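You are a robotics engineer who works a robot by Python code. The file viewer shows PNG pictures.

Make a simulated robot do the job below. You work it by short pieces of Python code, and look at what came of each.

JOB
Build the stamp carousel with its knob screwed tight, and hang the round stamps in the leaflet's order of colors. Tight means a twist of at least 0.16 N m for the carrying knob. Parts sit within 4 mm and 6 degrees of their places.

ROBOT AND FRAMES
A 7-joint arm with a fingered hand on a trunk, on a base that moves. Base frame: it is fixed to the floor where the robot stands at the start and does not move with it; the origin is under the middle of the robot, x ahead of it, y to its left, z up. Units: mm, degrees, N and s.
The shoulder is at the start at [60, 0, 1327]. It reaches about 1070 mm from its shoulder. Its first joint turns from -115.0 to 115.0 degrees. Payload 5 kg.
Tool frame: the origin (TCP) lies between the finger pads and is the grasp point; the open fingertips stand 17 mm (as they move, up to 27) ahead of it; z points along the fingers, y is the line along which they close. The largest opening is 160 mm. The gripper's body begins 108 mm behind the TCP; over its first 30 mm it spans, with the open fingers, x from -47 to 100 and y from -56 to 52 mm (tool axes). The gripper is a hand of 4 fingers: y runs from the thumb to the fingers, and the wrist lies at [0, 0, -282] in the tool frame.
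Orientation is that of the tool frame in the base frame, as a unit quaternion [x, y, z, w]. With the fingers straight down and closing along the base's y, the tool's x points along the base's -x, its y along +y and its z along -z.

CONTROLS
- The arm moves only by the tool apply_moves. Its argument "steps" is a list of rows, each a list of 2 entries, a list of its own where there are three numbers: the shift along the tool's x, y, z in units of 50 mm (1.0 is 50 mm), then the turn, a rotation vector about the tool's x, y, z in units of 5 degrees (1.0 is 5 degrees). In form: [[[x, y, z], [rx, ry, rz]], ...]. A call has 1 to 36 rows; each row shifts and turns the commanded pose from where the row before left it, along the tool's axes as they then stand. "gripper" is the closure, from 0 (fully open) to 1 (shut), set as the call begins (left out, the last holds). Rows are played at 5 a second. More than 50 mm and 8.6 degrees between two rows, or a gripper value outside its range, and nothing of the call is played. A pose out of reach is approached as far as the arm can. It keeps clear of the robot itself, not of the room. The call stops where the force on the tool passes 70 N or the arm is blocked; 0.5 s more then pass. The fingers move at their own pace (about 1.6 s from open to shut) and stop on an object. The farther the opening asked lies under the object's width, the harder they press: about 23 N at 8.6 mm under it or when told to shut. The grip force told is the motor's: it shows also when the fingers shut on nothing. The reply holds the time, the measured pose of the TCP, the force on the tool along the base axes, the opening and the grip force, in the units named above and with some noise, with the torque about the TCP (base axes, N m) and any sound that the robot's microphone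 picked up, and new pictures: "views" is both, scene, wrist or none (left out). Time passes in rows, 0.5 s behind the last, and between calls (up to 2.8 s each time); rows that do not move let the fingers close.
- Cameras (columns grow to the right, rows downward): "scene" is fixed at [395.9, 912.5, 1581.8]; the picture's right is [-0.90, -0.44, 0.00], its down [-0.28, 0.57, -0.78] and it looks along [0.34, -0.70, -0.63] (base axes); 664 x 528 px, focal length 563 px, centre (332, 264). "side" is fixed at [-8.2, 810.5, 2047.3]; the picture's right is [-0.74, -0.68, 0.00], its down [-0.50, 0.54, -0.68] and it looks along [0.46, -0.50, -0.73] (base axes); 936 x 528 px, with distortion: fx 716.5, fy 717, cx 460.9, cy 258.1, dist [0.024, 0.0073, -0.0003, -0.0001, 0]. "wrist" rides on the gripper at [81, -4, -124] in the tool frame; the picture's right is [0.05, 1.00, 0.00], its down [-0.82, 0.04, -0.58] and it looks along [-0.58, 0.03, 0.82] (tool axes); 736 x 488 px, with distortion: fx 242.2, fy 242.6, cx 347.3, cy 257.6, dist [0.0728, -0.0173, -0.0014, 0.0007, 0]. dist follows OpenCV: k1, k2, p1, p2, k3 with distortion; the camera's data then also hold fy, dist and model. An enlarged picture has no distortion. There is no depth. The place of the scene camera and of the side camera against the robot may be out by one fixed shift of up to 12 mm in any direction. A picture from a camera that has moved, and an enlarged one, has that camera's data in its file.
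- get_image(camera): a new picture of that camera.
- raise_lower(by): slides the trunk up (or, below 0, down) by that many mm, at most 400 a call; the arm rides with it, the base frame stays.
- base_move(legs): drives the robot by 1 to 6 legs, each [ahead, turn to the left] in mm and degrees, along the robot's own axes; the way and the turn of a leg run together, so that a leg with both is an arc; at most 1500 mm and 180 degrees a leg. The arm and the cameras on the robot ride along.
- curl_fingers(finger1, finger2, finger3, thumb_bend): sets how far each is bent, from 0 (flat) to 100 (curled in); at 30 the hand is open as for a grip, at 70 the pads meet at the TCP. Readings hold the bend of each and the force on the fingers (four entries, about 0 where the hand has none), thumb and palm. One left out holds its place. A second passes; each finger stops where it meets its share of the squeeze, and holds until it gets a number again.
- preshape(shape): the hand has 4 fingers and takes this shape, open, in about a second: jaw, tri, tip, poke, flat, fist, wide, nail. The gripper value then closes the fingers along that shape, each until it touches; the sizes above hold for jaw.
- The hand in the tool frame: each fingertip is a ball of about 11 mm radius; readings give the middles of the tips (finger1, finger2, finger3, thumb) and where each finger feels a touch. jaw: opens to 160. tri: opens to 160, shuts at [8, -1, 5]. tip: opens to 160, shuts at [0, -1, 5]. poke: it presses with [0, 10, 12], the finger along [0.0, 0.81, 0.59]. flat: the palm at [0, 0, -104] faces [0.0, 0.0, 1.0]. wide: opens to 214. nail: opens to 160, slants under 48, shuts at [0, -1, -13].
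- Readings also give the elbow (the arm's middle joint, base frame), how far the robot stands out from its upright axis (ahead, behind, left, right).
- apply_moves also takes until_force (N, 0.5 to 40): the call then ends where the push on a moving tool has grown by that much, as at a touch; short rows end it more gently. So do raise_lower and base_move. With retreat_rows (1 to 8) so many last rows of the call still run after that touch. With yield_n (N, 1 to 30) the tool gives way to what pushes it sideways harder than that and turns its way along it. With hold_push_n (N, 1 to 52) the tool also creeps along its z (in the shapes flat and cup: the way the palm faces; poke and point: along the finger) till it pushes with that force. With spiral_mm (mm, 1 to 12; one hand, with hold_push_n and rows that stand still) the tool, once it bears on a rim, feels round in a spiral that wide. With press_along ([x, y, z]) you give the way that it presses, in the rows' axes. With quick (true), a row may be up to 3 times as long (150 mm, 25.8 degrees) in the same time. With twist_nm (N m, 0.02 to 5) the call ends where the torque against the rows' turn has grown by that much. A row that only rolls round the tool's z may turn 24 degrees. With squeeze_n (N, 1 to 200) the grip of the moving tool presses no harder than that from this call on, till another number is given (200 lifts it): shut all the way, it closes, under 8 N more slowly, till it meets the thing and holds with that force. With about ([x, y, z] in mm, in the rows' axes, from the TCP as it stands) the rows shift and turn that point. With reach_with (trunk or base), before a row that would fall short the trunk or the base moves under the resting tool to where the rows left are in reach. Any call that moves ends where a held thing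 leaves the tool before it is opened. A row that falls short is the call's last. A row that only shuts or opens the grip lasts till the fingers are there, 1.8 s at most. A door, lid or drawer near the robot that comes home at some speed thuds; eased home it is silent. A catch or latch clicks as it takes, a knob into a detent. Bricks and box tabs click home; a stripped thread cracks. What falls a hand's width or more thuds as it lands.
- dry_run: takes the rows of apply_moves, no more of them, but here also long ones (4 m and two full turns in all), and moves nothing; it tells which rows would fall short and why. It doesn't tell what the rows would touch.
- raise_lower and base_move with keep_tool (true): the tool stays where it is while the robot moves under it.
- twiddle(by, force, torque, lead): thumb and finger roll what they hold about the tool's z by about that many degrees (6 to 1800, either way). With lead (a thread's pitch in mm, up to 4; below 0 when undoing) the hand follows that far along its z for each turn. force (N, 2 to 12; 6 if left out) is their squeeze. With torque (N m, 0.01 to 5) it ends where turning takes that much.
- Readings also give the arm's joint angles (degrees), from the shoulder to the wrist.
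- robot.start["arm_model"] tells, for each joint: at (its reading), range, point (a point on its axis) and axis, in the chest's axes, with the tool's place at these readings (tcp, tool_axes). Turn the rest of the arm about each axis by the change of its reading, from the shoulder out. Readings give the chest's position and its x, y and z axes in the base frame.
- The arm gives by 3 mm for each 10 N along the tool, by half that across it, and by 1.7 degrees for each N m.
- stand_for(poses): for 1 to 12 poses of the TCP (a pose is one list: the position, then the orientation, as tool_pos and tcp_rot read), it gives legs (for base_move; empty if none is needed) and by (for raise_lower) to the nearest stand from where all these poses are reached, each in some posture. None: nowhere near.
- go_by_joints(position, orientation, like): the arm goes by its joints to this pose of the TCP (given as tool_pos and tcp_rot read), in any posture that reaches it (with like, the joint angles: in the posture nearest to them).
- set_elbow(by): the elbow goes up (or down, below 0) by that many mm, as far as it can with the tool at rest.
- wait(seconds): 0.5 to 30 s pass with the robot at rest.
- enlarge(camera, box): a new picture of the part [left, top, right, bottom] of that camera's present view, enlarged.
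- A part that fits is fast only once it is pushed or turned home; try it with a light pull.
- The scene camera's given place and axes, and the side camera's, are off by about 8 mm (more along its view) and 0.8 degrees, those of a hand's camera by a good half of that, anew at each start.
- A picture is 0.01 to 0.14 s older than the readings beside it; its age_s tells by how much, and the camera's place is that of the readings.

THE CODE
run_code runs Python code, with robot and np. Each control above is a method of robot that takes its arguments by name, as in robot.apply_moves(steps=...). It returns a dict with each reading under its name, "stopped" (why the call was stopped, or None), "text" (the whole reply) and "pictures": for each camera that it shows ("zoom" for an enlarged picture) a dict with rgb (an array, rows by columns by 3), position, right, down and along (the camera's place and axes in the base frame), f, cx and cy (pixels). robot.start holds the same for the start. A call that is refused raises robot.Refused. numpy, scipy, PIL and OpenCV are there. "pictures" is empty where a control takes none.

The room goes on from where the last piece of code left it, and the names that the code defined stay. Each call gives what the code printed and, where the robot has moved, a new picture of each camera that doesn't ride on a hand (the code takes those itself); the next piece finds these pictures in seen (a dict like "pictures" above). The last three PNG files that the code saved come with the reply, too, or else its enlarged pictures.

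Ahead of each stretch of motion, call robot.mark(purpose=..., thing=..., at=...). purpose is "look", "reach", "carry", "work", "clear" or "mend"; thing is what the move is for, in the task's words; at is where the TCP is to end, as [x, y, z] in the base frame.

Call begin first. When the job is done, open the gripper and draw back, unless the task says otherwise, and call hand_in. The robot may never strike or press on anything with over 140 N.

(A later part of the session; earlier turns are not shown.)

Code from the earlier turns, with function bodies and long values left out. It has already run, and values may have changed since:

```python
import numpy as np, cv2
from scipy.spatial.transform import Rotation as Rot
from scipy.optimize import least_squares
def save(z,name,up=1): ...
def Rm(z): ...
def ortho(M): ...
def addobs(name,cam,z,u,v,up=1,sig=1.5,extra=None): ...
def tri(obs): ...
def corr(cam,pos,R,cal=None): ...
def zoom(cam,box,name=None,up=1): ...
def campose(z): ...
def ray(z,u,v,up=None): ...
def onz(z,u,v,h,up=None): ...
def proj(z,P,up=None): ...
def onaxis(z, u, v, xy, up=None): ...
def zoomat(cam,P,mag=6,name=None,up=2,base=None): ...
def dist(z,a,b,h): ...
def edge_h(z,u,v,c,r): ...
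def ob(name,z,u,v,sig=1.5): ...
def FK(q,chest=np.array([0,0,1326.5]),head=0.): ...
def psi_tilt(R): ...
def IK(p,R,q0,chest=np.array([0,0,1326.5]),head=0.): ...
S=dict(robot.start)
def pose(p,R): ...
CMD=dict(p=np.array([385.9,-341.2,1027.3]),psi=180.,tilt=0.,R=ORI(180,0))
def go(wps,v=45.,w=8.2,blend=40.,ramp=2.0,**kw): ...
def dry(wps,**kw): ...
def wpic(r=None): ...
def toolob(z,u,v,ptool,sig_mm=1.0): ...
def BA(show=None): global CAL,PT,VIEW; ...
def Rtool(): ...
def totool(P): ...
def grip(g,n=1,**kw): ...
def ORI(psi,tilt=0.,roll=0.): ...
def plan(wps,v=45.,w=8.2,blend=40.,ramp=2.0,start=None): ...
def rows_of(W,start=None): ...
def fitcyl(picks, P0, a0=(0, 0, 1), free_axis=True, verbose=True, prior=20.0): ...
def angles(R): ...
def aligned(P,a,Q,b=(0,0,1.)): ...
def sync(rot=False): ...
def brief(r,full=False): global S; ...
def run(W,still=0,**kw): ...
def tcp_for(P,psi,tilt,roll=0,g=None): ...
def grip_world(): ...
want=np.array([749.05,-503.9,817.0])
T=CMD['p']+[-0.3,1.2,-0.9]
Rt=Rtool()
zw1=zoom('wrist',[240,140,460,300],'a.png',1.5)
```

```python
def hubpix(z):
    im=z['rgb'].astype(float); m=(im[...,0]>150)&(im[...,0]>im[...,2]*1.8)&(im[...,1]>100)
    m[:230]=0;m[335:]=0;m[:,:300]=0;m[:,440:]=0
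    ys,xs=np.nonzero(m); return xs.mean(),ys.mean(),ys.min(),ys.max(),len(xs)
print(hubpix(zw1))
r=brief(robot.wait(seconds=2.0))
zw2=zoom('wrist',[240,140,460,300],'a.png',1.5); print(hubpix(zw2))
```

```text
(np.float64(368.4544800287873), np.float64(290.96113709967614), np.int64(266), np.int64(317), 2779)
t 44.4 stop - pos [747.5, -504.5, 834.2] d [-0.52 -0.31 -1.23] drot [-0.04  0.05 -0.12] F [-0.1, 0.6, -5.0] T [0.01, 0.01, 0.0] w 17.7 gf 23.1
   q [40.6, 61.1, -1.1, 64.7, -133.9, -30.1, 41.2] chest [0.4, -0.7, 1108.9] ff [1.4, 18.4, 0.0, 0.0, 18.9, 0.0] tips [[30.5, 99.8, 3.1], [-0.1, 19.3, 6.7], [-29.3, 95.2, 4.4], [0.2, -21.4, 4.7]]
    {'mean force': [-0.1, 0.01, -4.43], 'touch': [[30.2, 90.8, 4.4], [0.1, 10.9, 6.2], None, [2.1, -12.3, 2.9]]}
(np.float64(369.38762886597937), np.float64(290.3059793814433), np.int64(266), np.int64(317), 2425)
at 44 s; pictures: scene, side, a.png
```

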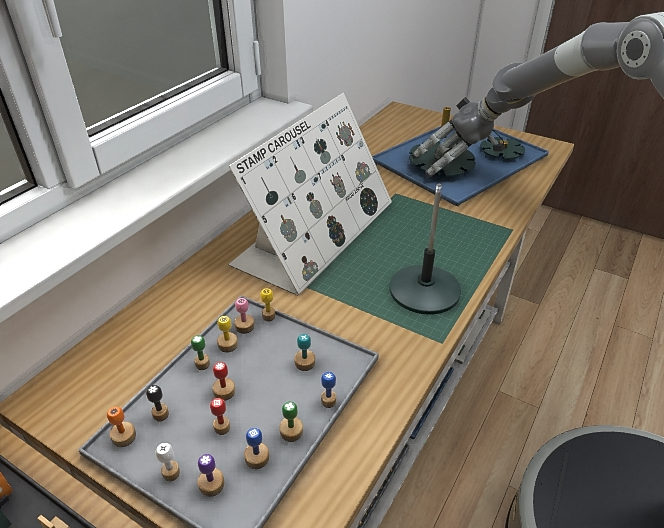

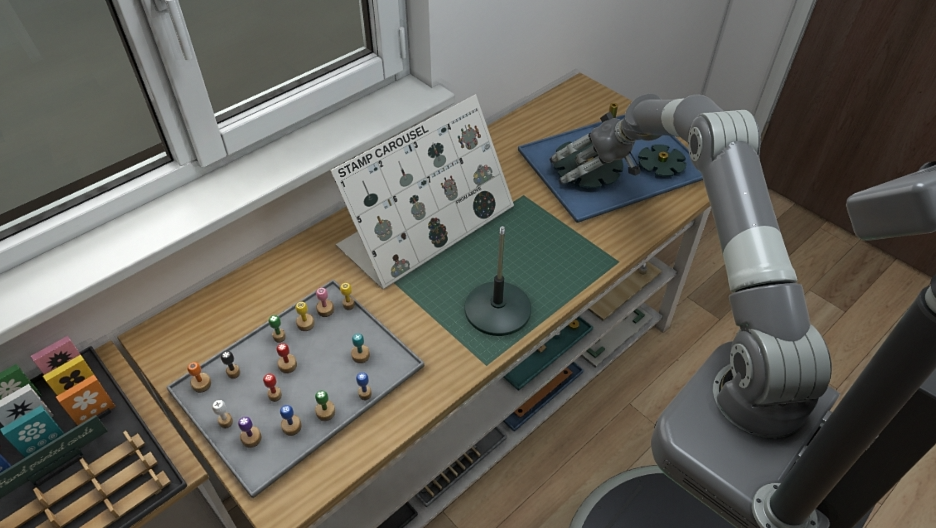

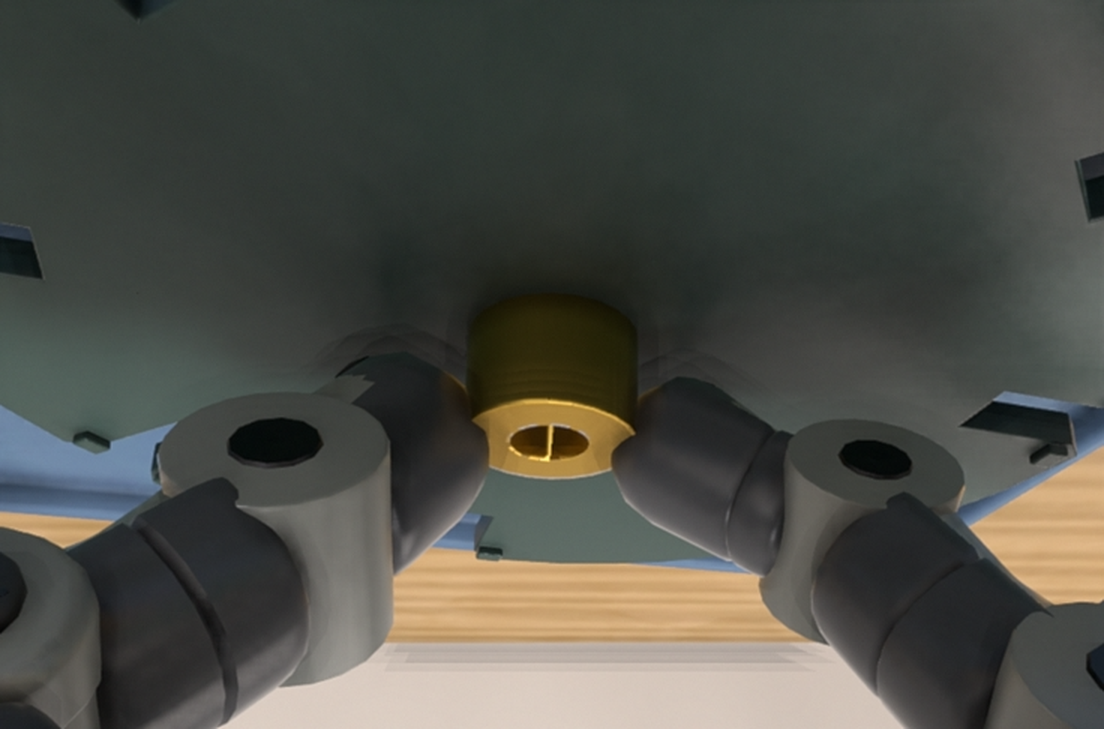

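```python
T=np.array([612.0,13.2,1079])
wps=[list(CMD['p']+[0,0,50]),[655,-190,1084,162,36,0],list(T)+[162,36,0]]
dry(wps+[list(T-[0,0,170])],v=30,blend=[30,90,1])
r=go(wps,v=30,ramp=3,blend=[30,90],views='wrist',still=2)
zw1=zoom('wrist',[130,0,570,300],'a.png',2)
zs2=zoomat('scene',PT['rod']+[0,0,-10],4,'b.png',2)
zs3=zoomat('side',PT['rod']+[0,0,-10],4,'c.png',1.6)
```

```text
29 rows: every row is in reach
fingertips at the last pose, as now bent (base frame): [[621.0, 117.0, 888.0], [620.0, 31.0, 904.0], [666.0, 97.0, 923.0], [607.0, -6.0, 905.0]]
t 50.4 stop - pos [610.4, 15.7, 1077.9] d [-1.6  2.5 -1.1] drot [-0.2   0.08  0.04] F [-0.6, -0.1, -3.6] T [0.0, 0.01, 0.0] w 17.5 gf 23.2
   q [-89.2, 24.4, -92.5, 122.5, -144.7, -29.7, 97.9] chest [0.3, -0.0, 1109.3] ff [1.2, 18.2, 0.0, 0.1, 18.5, 0.0] tips [[30.5, 99.8, 3.1], [-0.1, 19.3, 6.7], [-29.3, 95.2, 4.4], [0.2, -21.4, 4.7]]
    {'mean force': [0.01, 0.33, -4.54], 'touch': [[29.8, 91.0, 4.1], [-0.5, 10.9, 6.1], None, [2.2, -12.3, 5.4]]}
at 50 s; pictures: scene, side, a.png, b.png, c.png
```

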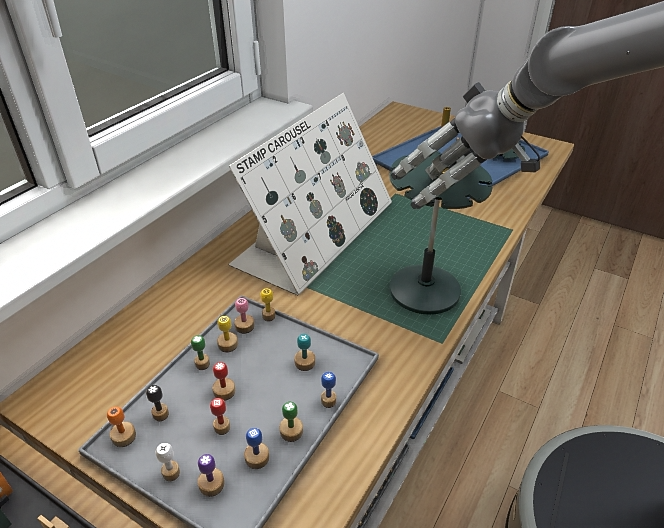

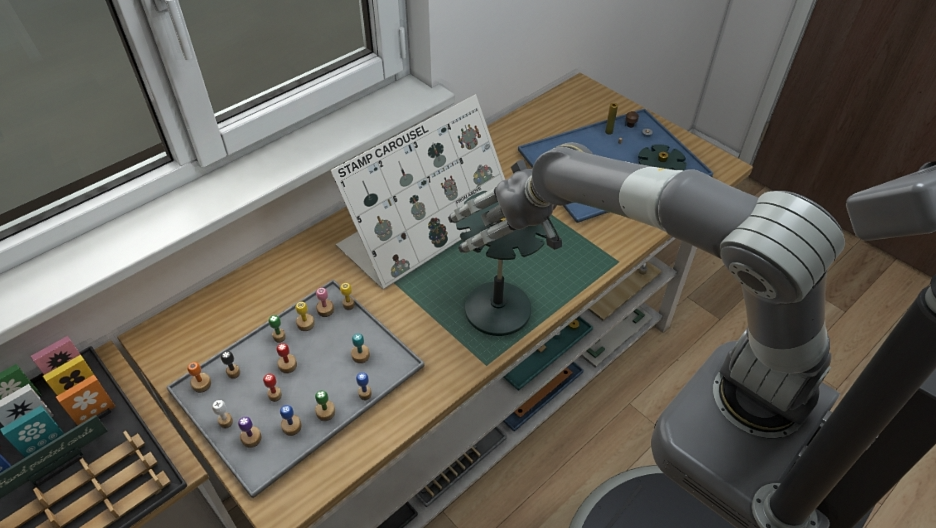

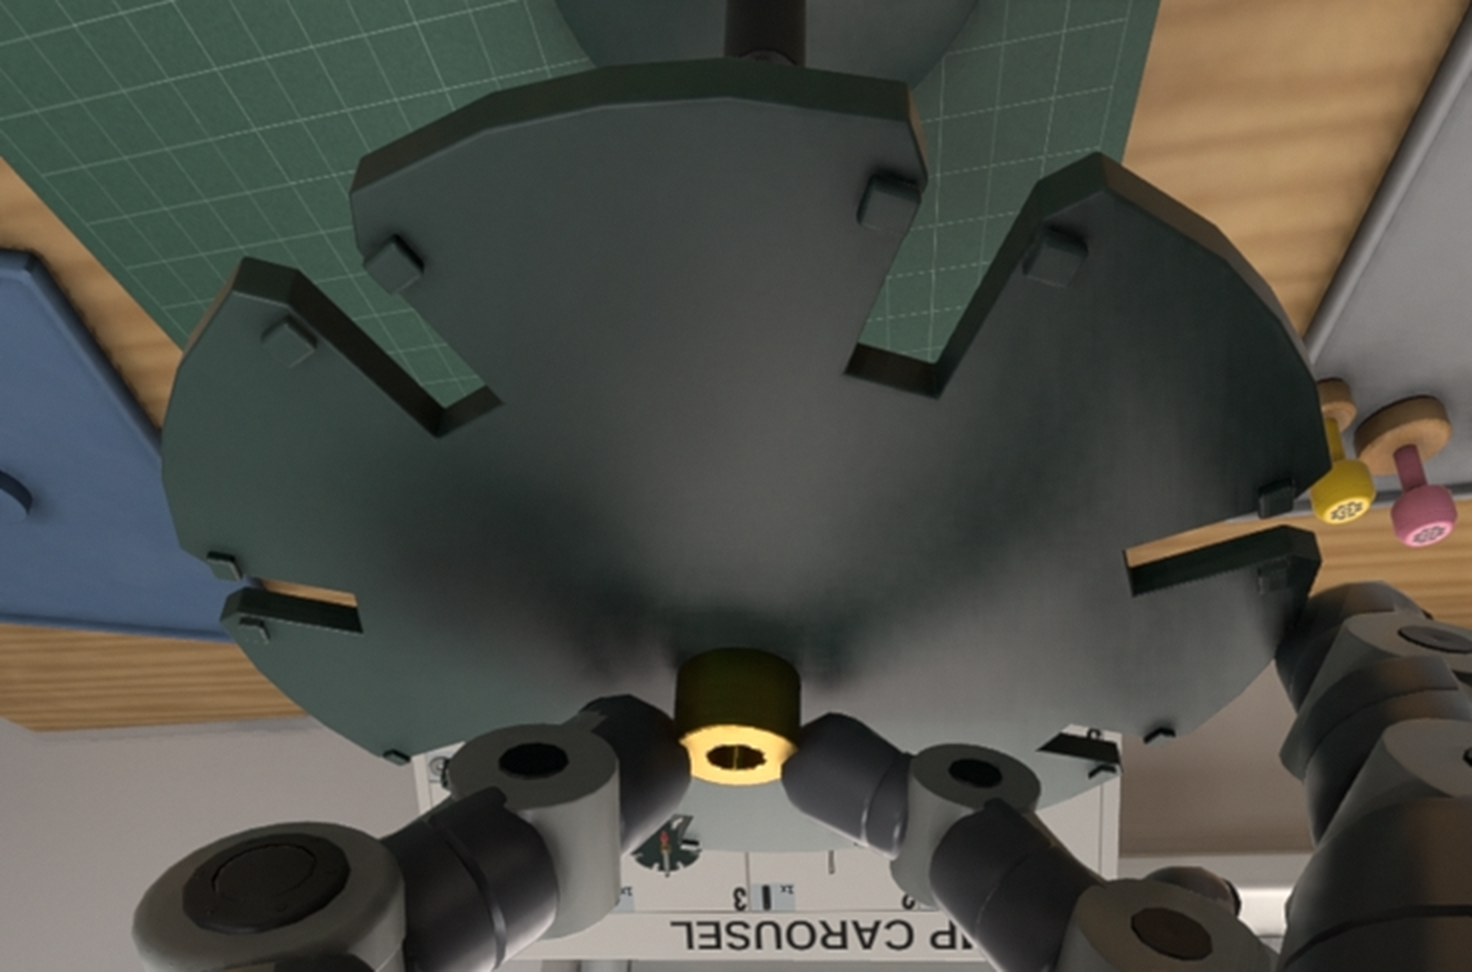

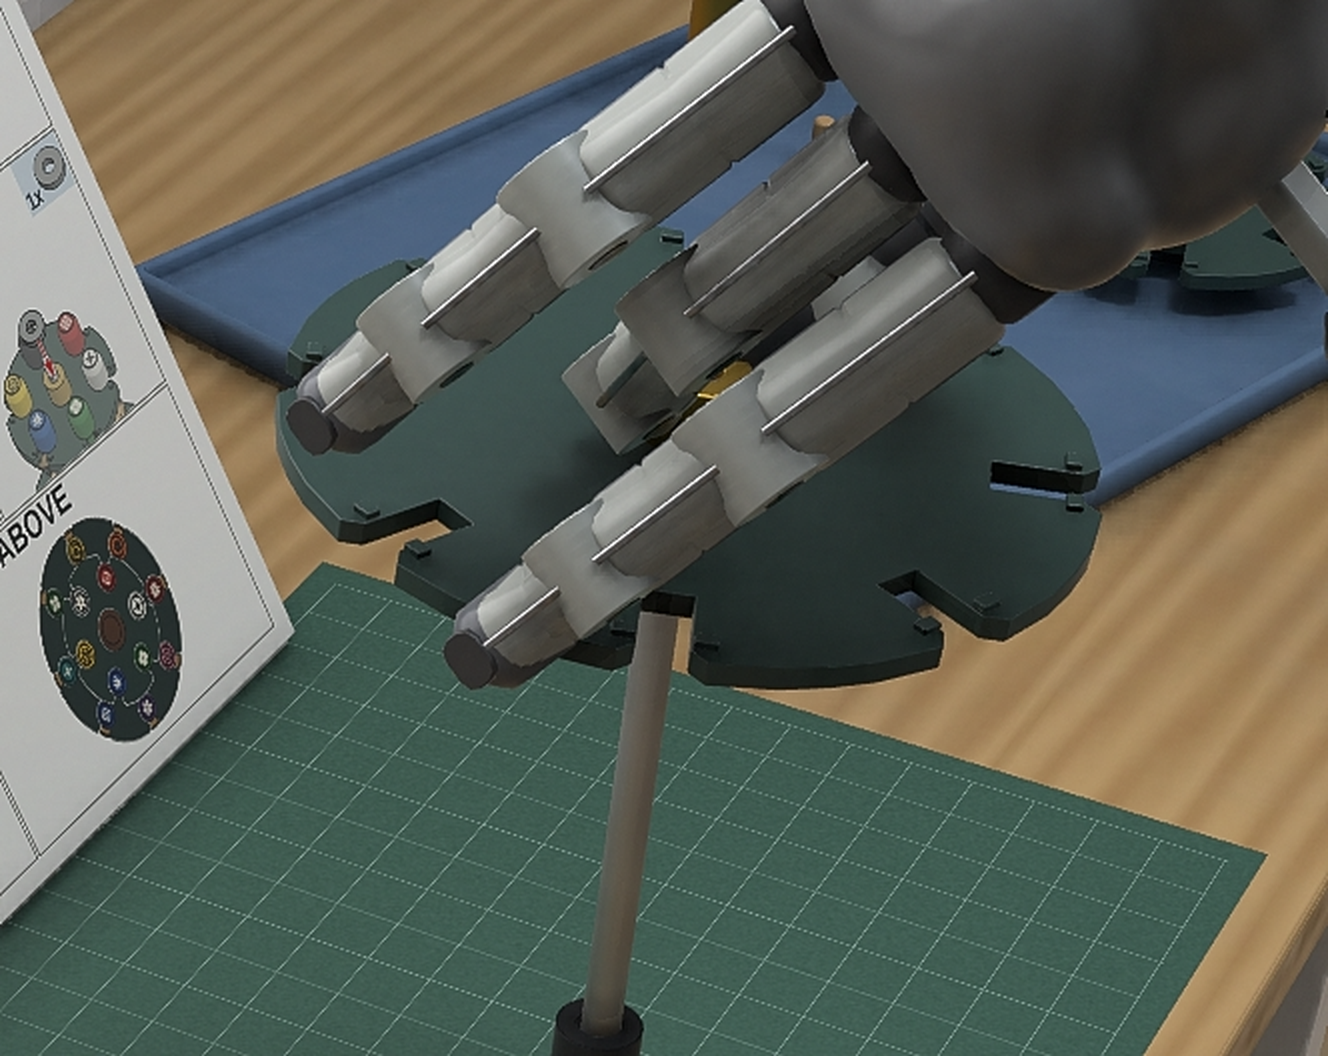

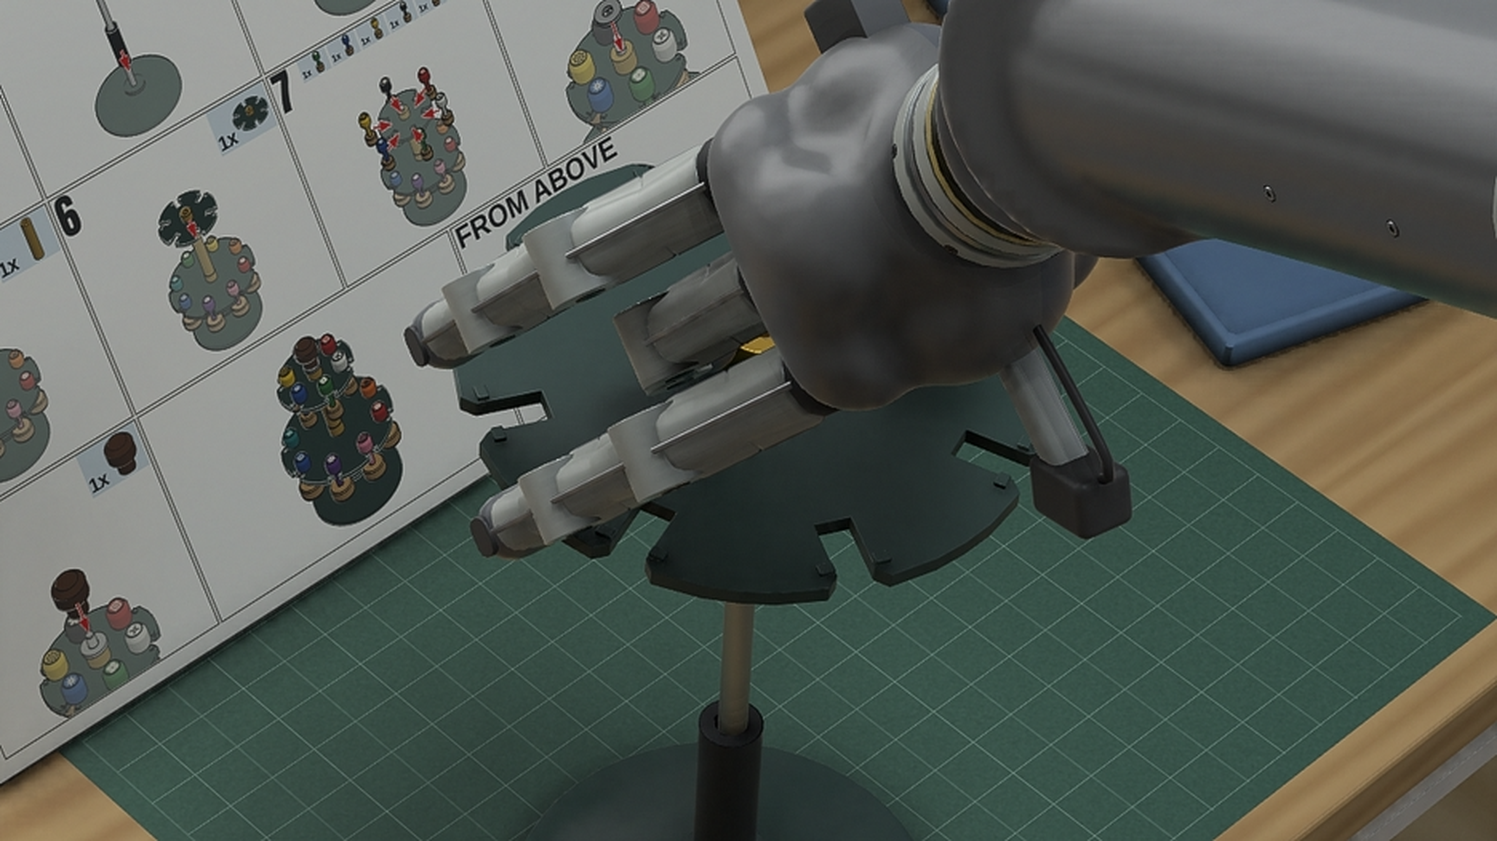

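```python
def discmodel(n):
    rb=68.2 if n==8 else 38.2; out=[]
    for k in range(n):
        a=2*np.pi*k/n
        for s in(-1,1): out.append([rb*np.cos(a)-s*5.65*np.sin(a),rb*np.sin(a)+s*5.65*np.cos(a),0])
    return np.array(out)
def fitdisc(picks,C0,ang0,n=8,hubs=(),tiltprior=5.,cprior=(10,10,10),verbose=True):
    M=discmodel(n); rays=[ray(z,u,v) for z,u,v in picks]; hr=[ray(z,u,v) for z,u,v in hubs]
    def Rof(x): return (Rot.from_rotvec(np.radians([x[4],x[5],0]))*Rot.from_euler('z',x[3],degrees=True)).as_matrix()
    def e2(q,d):
        e1=np.cross(d,[0,0,1]);e1/=np.linalg.norm(e1); return [q@e1,q@np.cross(d,e1)]
    x=np.r_[C0,ang0,0,0]
    for it in range(3):
        Wd=M@Rof(x).T+x[:3]; idx=[int(np.argmin(np.linalg.norm(np.cross(Wd-p,d),axis=1))) for p,d in rays]
        def res(x):
            R=Rof(x); Wd=M@R.T+x[:3]; o=[]
            for (p,d),i in zip(rays,idx): o+=e2(Wd[i]-p,d)
            for p,d in hr: o+=e2(x[:3]+R[:,2]*15.8-p,d)
            return np.r_[o,(x[:3]-C0)/np.array(cprior)*0.25,x[4:]/tiltprior*0.25]
        s=least_squares(res,x,loss='soft_l1',f_scale=0.5); x=s.x
    R=Rof(x)
    if verbose: print('C',x[:3],'ang',round(x[3],2),'normal lean',np.degrees(R[:2,2]),'idx',idx,'maxres',np.abs(s.fun[:-5]).reshape(-1,2).max(1))
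    return x[:3],R,x[3]
pw=[(zw1,*p) for p in [(501,402),(438,437),(844,374),(939,399),(1124,551),(1133,597),(364,633),(1037,749)]]
pf=[(zs2,*p) for p in [(440,501),(472,526),(694,597),(878,587),(917,571),(992,462)]]+[(zs3,*p) for p in [(546,392),(550,420),(816,525),(851,518),(967,431),(951,455),(674,512)]]
C0=np.array([613,14,1056.])
Cw,Rw,aw=fitdisc(pw,C0,16,hubs=[(zw1,736,757)])
Cf,Rf,af=fitdisc(pf,C0,16)
Ca,Ra,aa=fitdisc(pw+pf,C0,16,hubs=[(zw1,736,757)])
rodF,_=fitcyl([(zs2,640,620,'side',5,0),(zs2,678,620,'side',5,0),(zs2,586,1010,'side',5,0),(zs2,624,1010,'side',5,0),(zs3,725,610,'side',5,0),(zs3,754,610,'side',5,0),(zs3,720,715,'side',5,0),(zs3,749,715,'side',5,0)],PT['rod'],free_axis=False)
print(PT['rod'],proj(zw1,np.array([614.6,12.5,882])),proj(zw1,PT['pink']),proj(zw1,PT['yellowS']))
```

```text
C [ 612.67   12.67 1054.9 ] ang 15.05 normal lean [-2.97  0.  ] idx [8, 9, 7, 6, 5, 4, 11, 2] maxres [0.16 0.2  0.29 0.33 0.2  0.15 0.08 0.11 0.19]
C [ 613.74   10.58 1053.24] ang 14.73 normal lean [-2.59  0.3 ] idx [2, 3, 5, 6, 7, 9, 2, 3, 6, 7, 9, 8, 5] maxres [0.08 0.09 0.24 0.53 0.39 0.06 0.96 1.15 0.37 0.25 0.05 0.22 0.6 ]
C [ 613.2    12.45 1054.59] ang 15.05 normal lean [-2.86  0.09] idx [8, 9, 7, 6, 5, 4, 11, 2, 2, 3, 5, 6, 7, 9, 2, 3, 6, 7, 9, 8, 5] maxres [0.41 0.43 0.19 0.56 0.25 0.23 0.11 0.32 0.24 0.4  0.7  0.7  0.29 0.16 1.72 0.46 0.72 0.6  0.52 0.33 0.61 0.24]
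P [ 614.05   12.82 1038.13] lean deg [0. 0.] sd [ 0.12  0.23 20.  ] [5.73 5.73] res [-0.68 -0.62 -0.34 -0.36 -0.14 -0.4  -0.26 -0.04]
[ 614.59   12.57 1038.13] [757.21  96.56] [1428.87  535.2 ] [1346.07  512.  ]
at 50 s; pictures: none, as the robot has not moved
```

```python
zw2=zoom('wrist',[330,0,400,46],'a.png',1.5)
print(proj(zw2,np.array([[614.6,12.5,882],[614.6,12.5,850],[614.6,12.5,820]])))
zs4=zoomat('scene',[614,12,880],12,'b.png',1.5)
zs5=zoomat('side',[614,12,880],12,'c.png',1.2)
print(proj(zs4,np.array([614.6,12.5,882.5])),proj(zs5,np.array([614.6,12.5,882.5])))
```

```text
[[ 414.12  493.92]
 [ 424.97  120.61]
 [ 434.27 -199.63]]
[500.11 388.44] [568.87 315.86]
at 50 s; pictures: a.png, b.png, c.png
```

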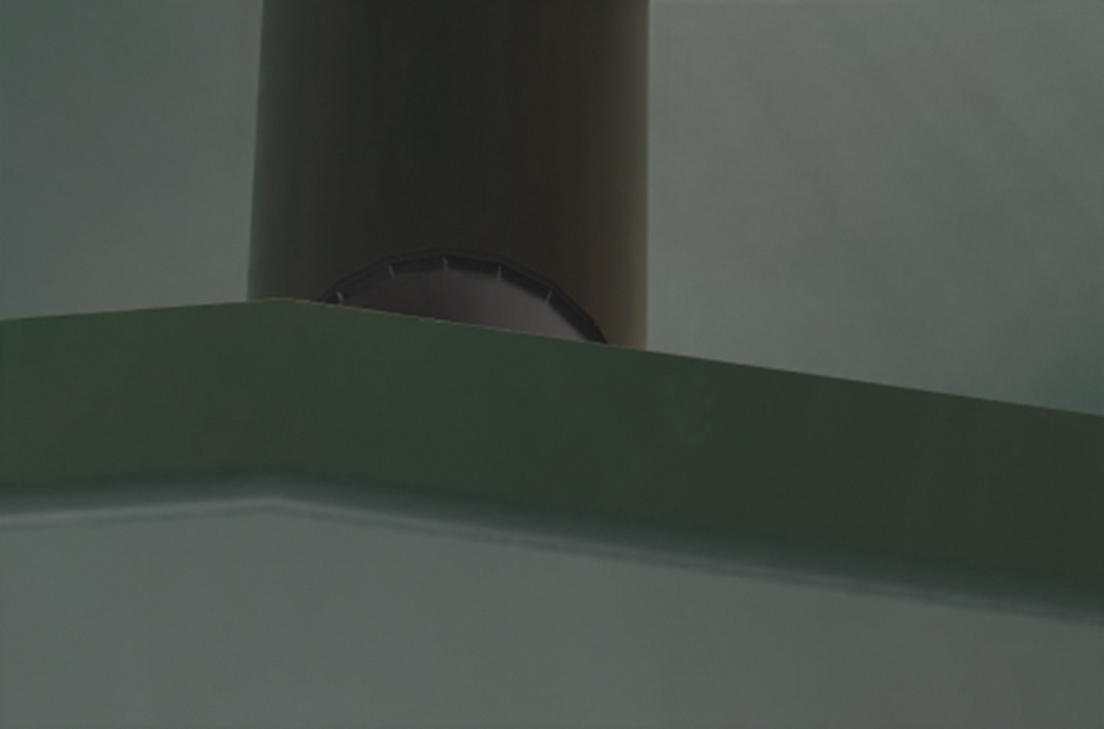

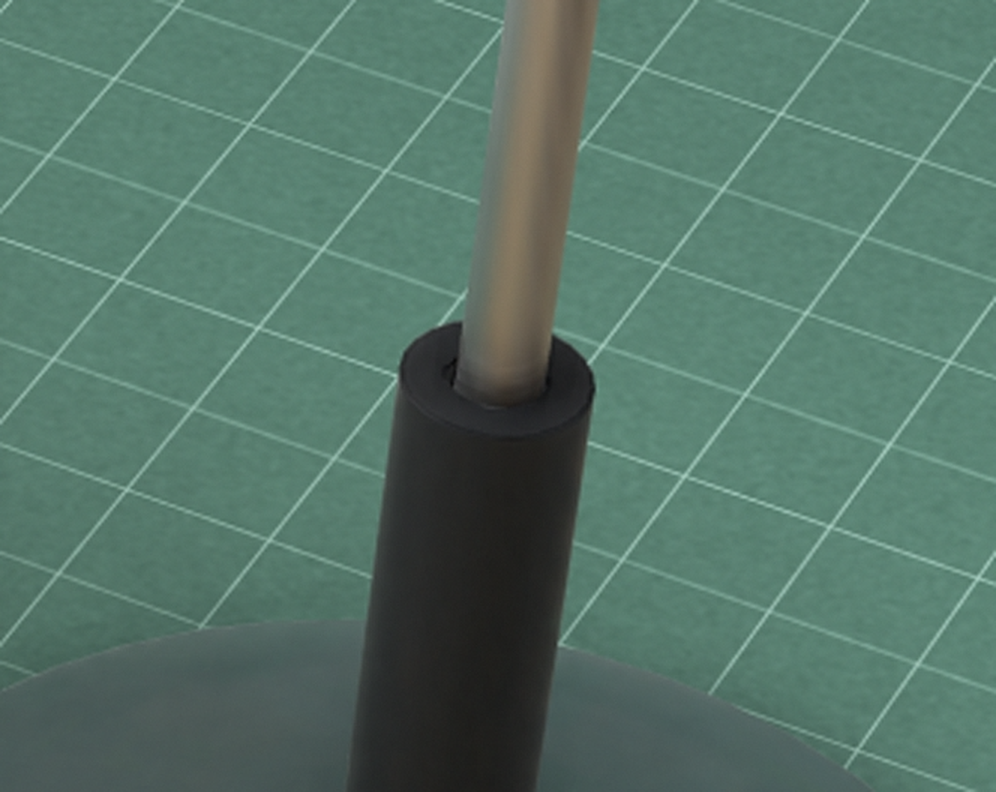

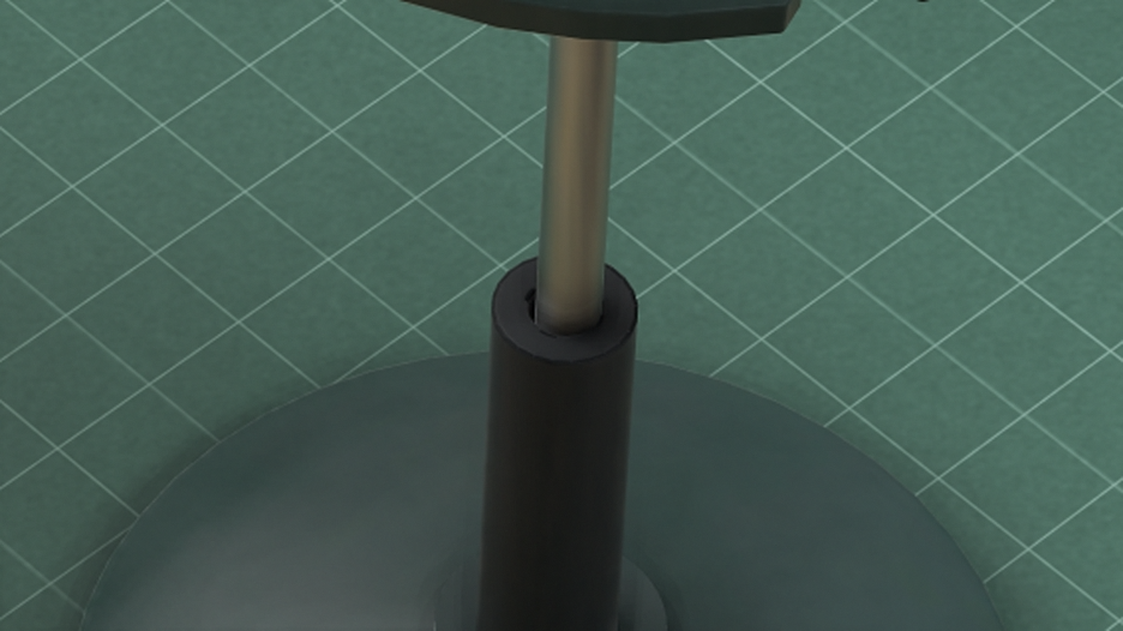

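```python
ROD=np.array([614.5,12.8,1038.1])
mouth=Ca-6*Ra[:,2]+[0,-0.2,0]
HELD=dict(p=totool(mouth),a=Ra[:,2]@Rtool())
def held(): return np.array(S['tool_pos'])+Rtool()@HELD['p'], Rtool()@HELD['a']
tgt=aligned(mouth,Ra[:,2],ROD+[0,0,3.5]); print(np.array(tgt))
r=go([tgt],v=3,w=1.0,ramp=1,still=2)
P,a=held(); print('mouth err',P-ROD,np.degrees(a[:2]))
zw1=zoom('wrist',[130,0,570,300],'a.png',2)
zs2=zoomat('scene',PT['rod']+[0,0,-10],4,'b.png',2)
```

```text
[ 614.52   13.71 1072.04  162.02   33.25    0.8 ]
t 51.6 stop - pos [612.5, 14.4, 1071.9] d [-2.02  0.69 -0.14] drot [-0.14 -0.27  0.06] F [-0.5, -0.1, -4.7] T [0.01, 0.0, 0.0] w 17.5 gf 23.0
   q [-85.0, 27.0, -90.0, 120.5, -139.7, -34.3, 95.7] chest [1.0, 0.5, 1108.3] ff [1.1, 18.2, 0.1, 0.1, 18.5, 0.0] tips [[30.5, 99.8, 3.1], [-0.1, 19.3, 6.7], [-29.3, 95.2, 4.4], [0.2, -21.4, 4.7]]
    {'mean force': [-0.12, -0.04, -4.32], 'touch': [[29.9, 91.1, 4.7], [0.1, 10.9, 5.9], None, [2.3, -11.6, 5.7]]}
mouth err [-0.19 -1.79  4.38] [-0.35 -0.05]
at 52 s; pictures: scene, side, a.png, b.png
```

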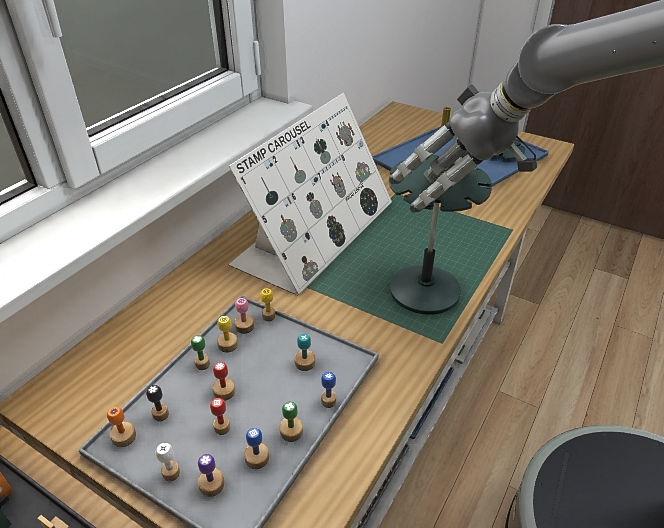

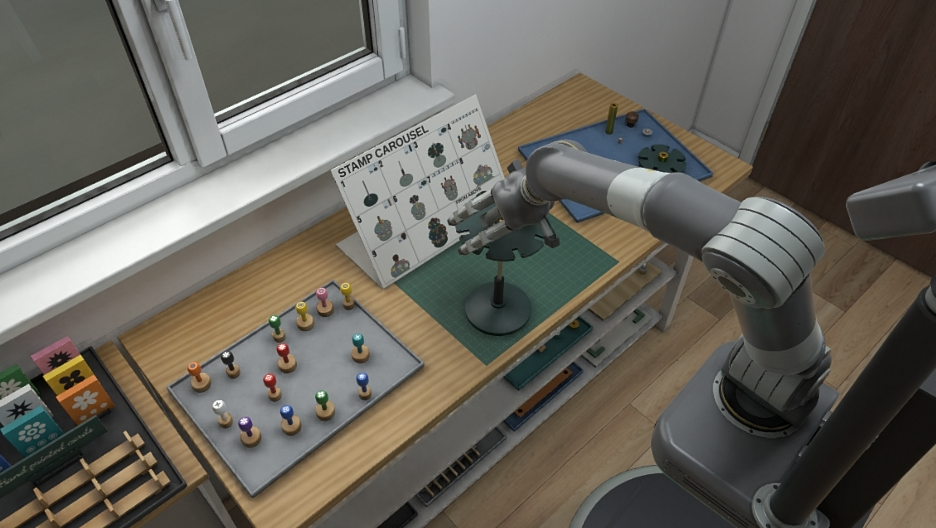

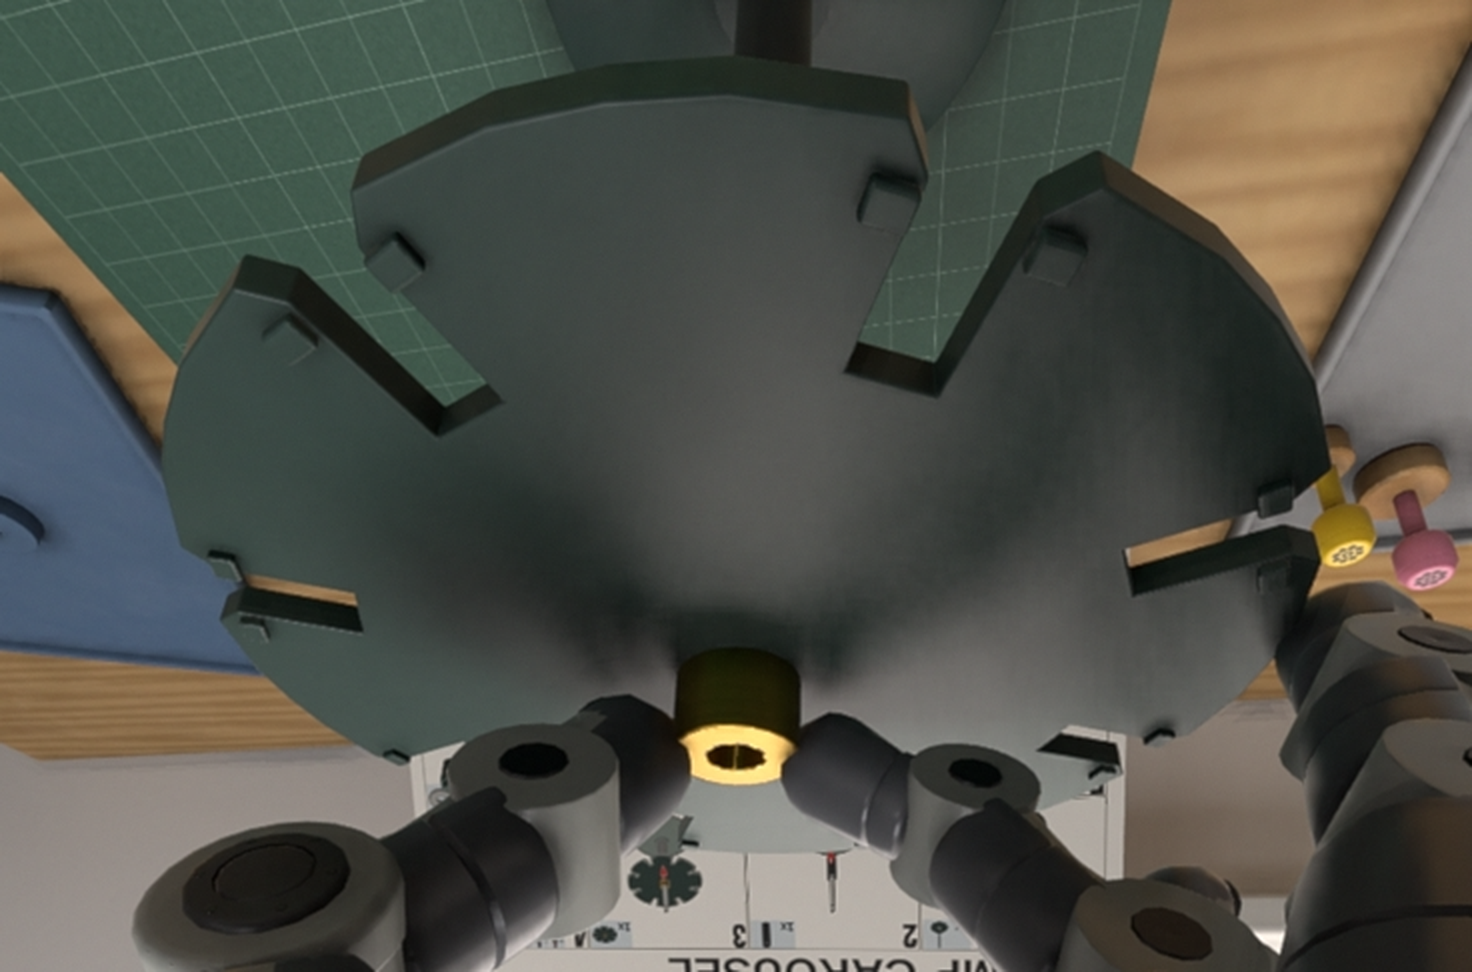

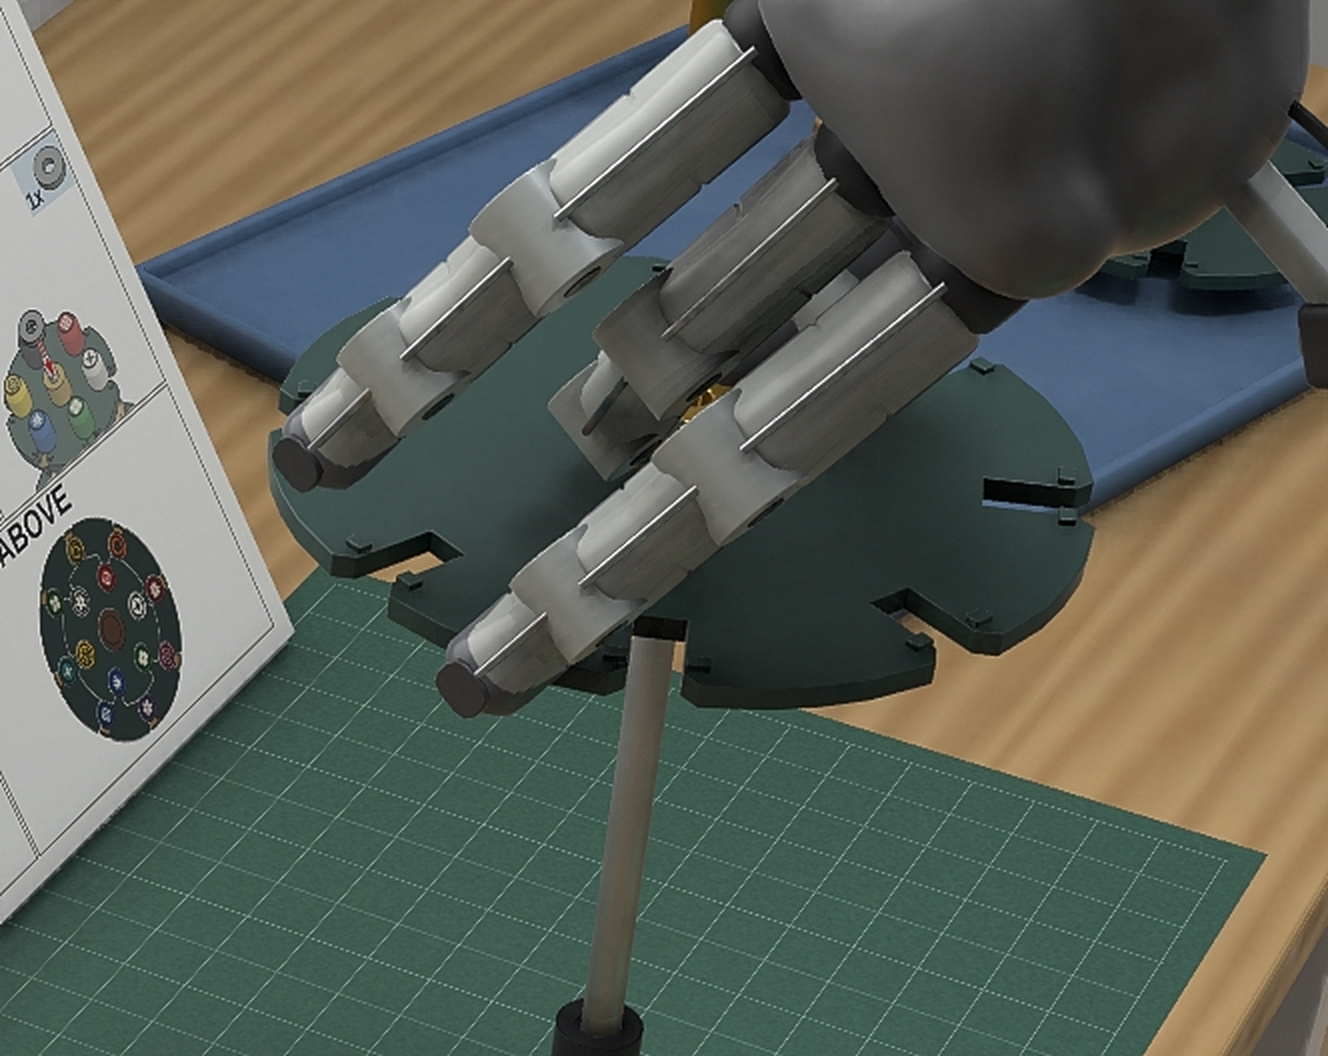

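```python
pw=[(zw1,*p) for p in [(503,400),(439,436),(844,372),(938,397),(1124,549),(1132,596),(363,632),(1037,749)]]
pf=[(zs2,*p) for p in [(431,531),(464,556),(687,620),(869,605),(908,588),(984,478),(982,501)]]
Ca,Ra,aa=fitdisc(pw+pf,P+[0,0,6],15,hubs=[(zw1,736,756)])
Cw,Rw,aw=fitdisc(pw,P+[0,0,6],15,hubs=[(zw1,736,756)])
print('tube in wrist view',onaxis(zw1,774,30,ROD))
print('disc centre vs rod in scene view', onaxis(zs2,*proj(zs2,fitdisc(pf,Ca,15,cprior=(10,1,10))[0]),ROD))
```

```text
C [ 614.25   12.99 1047.71] ang 14.92 normal lean [-0.81  0.28] idx [8, 9, 7, 6, 5, 4, 11, 2, 2, 3, 5, 6, 7, 9, 8] maxres [0.42 0.47 0.32 0.33 0.34 0.1  0.53 0.36 0.3  0.08 0.38 0.31 0.11 0.37 0.94 0.08]
C [ 613.47   13.12 1047.95] ang 14.94 normal lean [-0.63  0.13] idx [8, 9, 7, 6, 5, 4, 11, 2] maxres [0.18 0.1  0.32 0.23 0.26 0.22 0.08 0.13 0.2 ]
tube in wrist view (np.float64(830.6792064861495), np.float64(2.049096657010963))
C [ 614.63   12.9  1048.27] ang 15.1 normal lean [-1.11  0.81] idx [2, 3, 5, 6, 7, 9, 8] maxres [0.09 0.22 0.41 0.4  0.13 0.21 0.47]
disc centre vs rod in scene view (np.float64(1048.231798039751), np.float64(0.1521529893664321))
at 52 s; pictures: none, as the robot has not moved
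```

```python
print('cam in tool',totool(zw1['position']))
p=CMD['p']+[-0.4,1.5,0]
W=plan([list(p-[0,0,1]),list(p-[0,0,32])],v=2.5,ramp=1,blend=0.5)
r=run(W,until_force=2.5,views='wrist')
P,a=held(); print('mouth err',P-ROD,np.degrees(a[:2]))
zw1=zoom('wrist',[130,0,570,300],'a.png',2)
```

```text
cam in tool [  81.48   -3.5  -122.99]
t 53.0 stop stopped in row 4: the force on the tool changed by as much as was aske pos [613.0, 15.8, 1066.8] d [-1.12  0.59  0.  ] drot [-0.14 -0.27  0.06] F [0.1, -0.6, -3.3] T [-0.03, 0.01, -0.01] w 17.9 gf 22.5
   q [-84.5, 27.3, -89.2, 120.7, -139.1, -33.8, 95.3] chest [1.0, 0.5, 1108.3] ff [1.1, 19.1, 0.0, 0.0, 19.6, 0.0] tips [[30.5, 99.8, 3.1], [-0.1, 19.3, 6.7], [-29.3, 95.2, 4.4], [0.2, -21.4, 4.7]]
    {'touch': [[29.7, 91.5, 5.3], [-0.5, 11.8, 5.9], None, [2.7, -11.4, 4.8]]}
mouth err [ 0.31 -0.39 -0.72] [-0.35 -0.05]
at 53 s; pictures: scene, side, a.png
```

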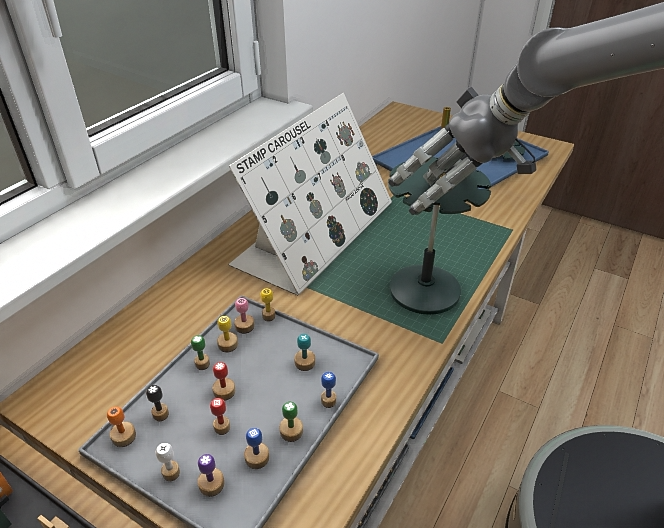

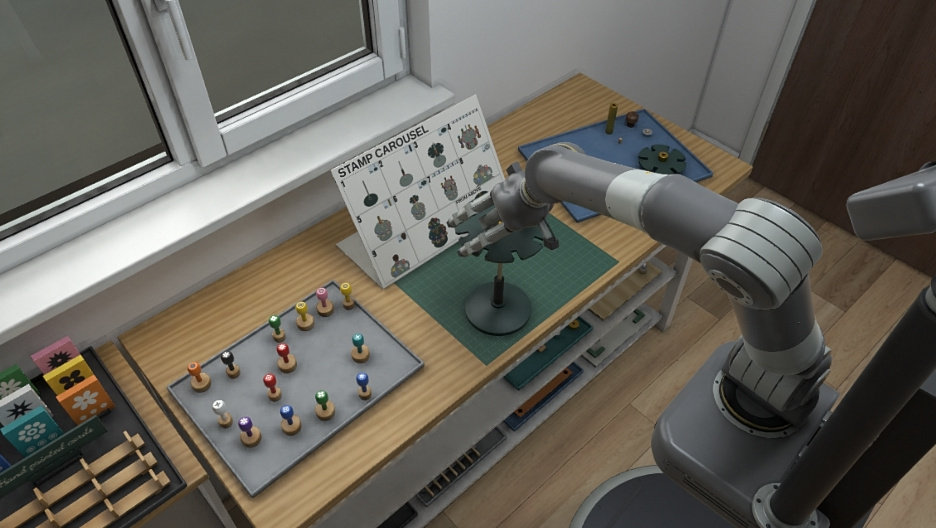

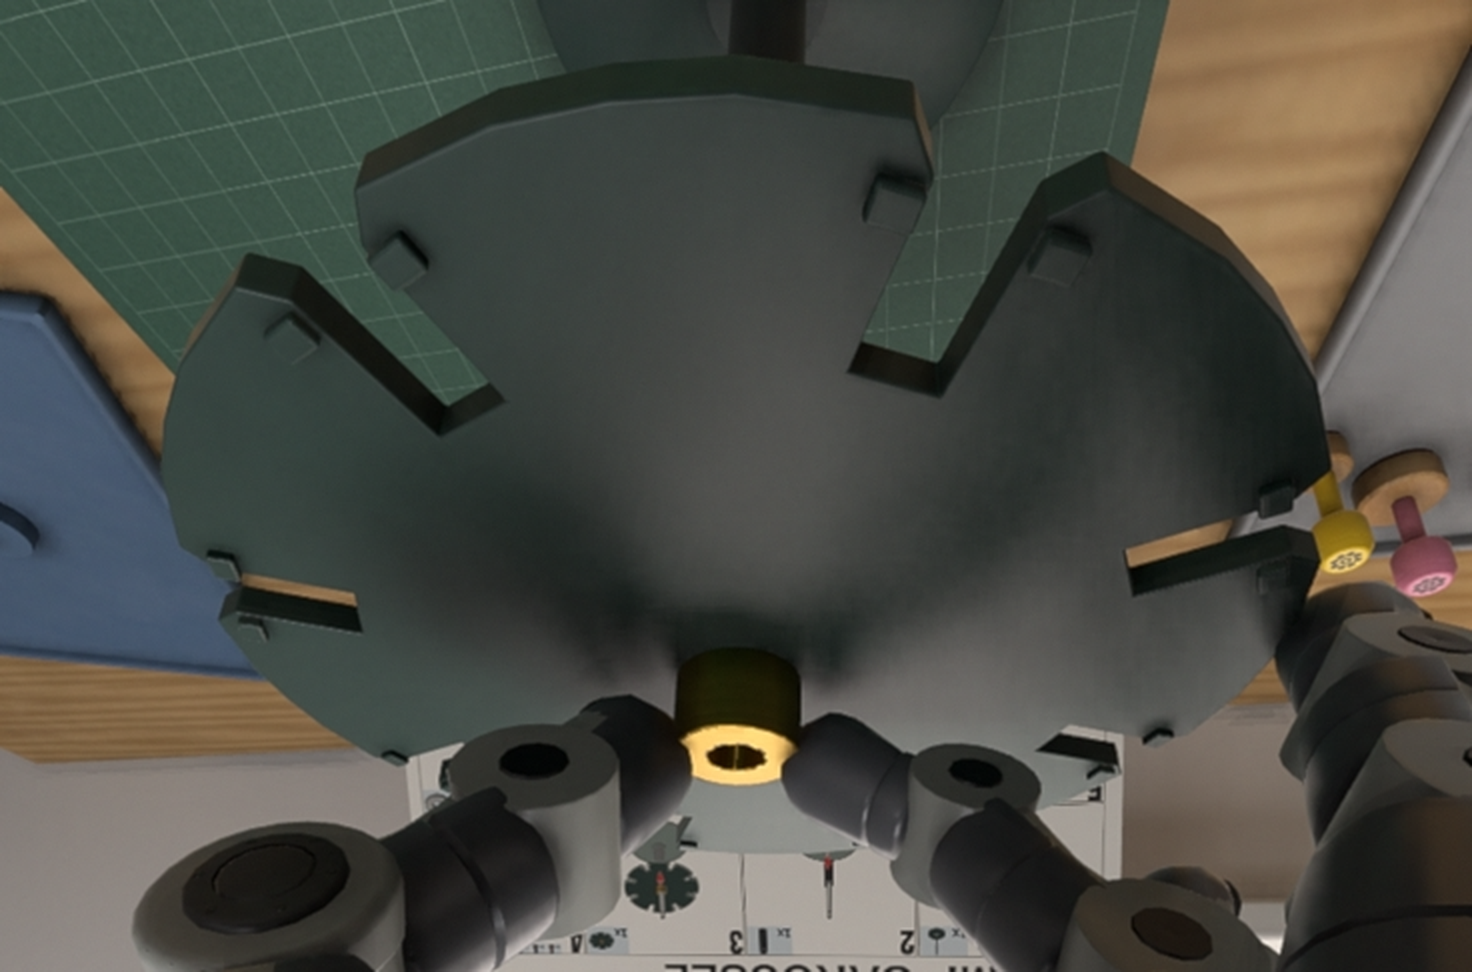

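```python
zs2=zoomat('scene',ROD+[-8,30,5],5.2,'a.png',2.2)
zs3=zoomat('side',ROD+[-15,25,5],8,'b.png',1.6)
zw2=zoom('wrist',[330,0,400,46],'c.png',1.5)
print(proj(zw2,np.array([[*ROD[:2],882],[*ROD[:2],850],[*ROD[:2],820]])))
```

```text
[[417.6  750.19]
 [433.78 399.3 ]
 [447.53 101.11]]
at 53 s; pictures: a.png, b.png, c.png
```

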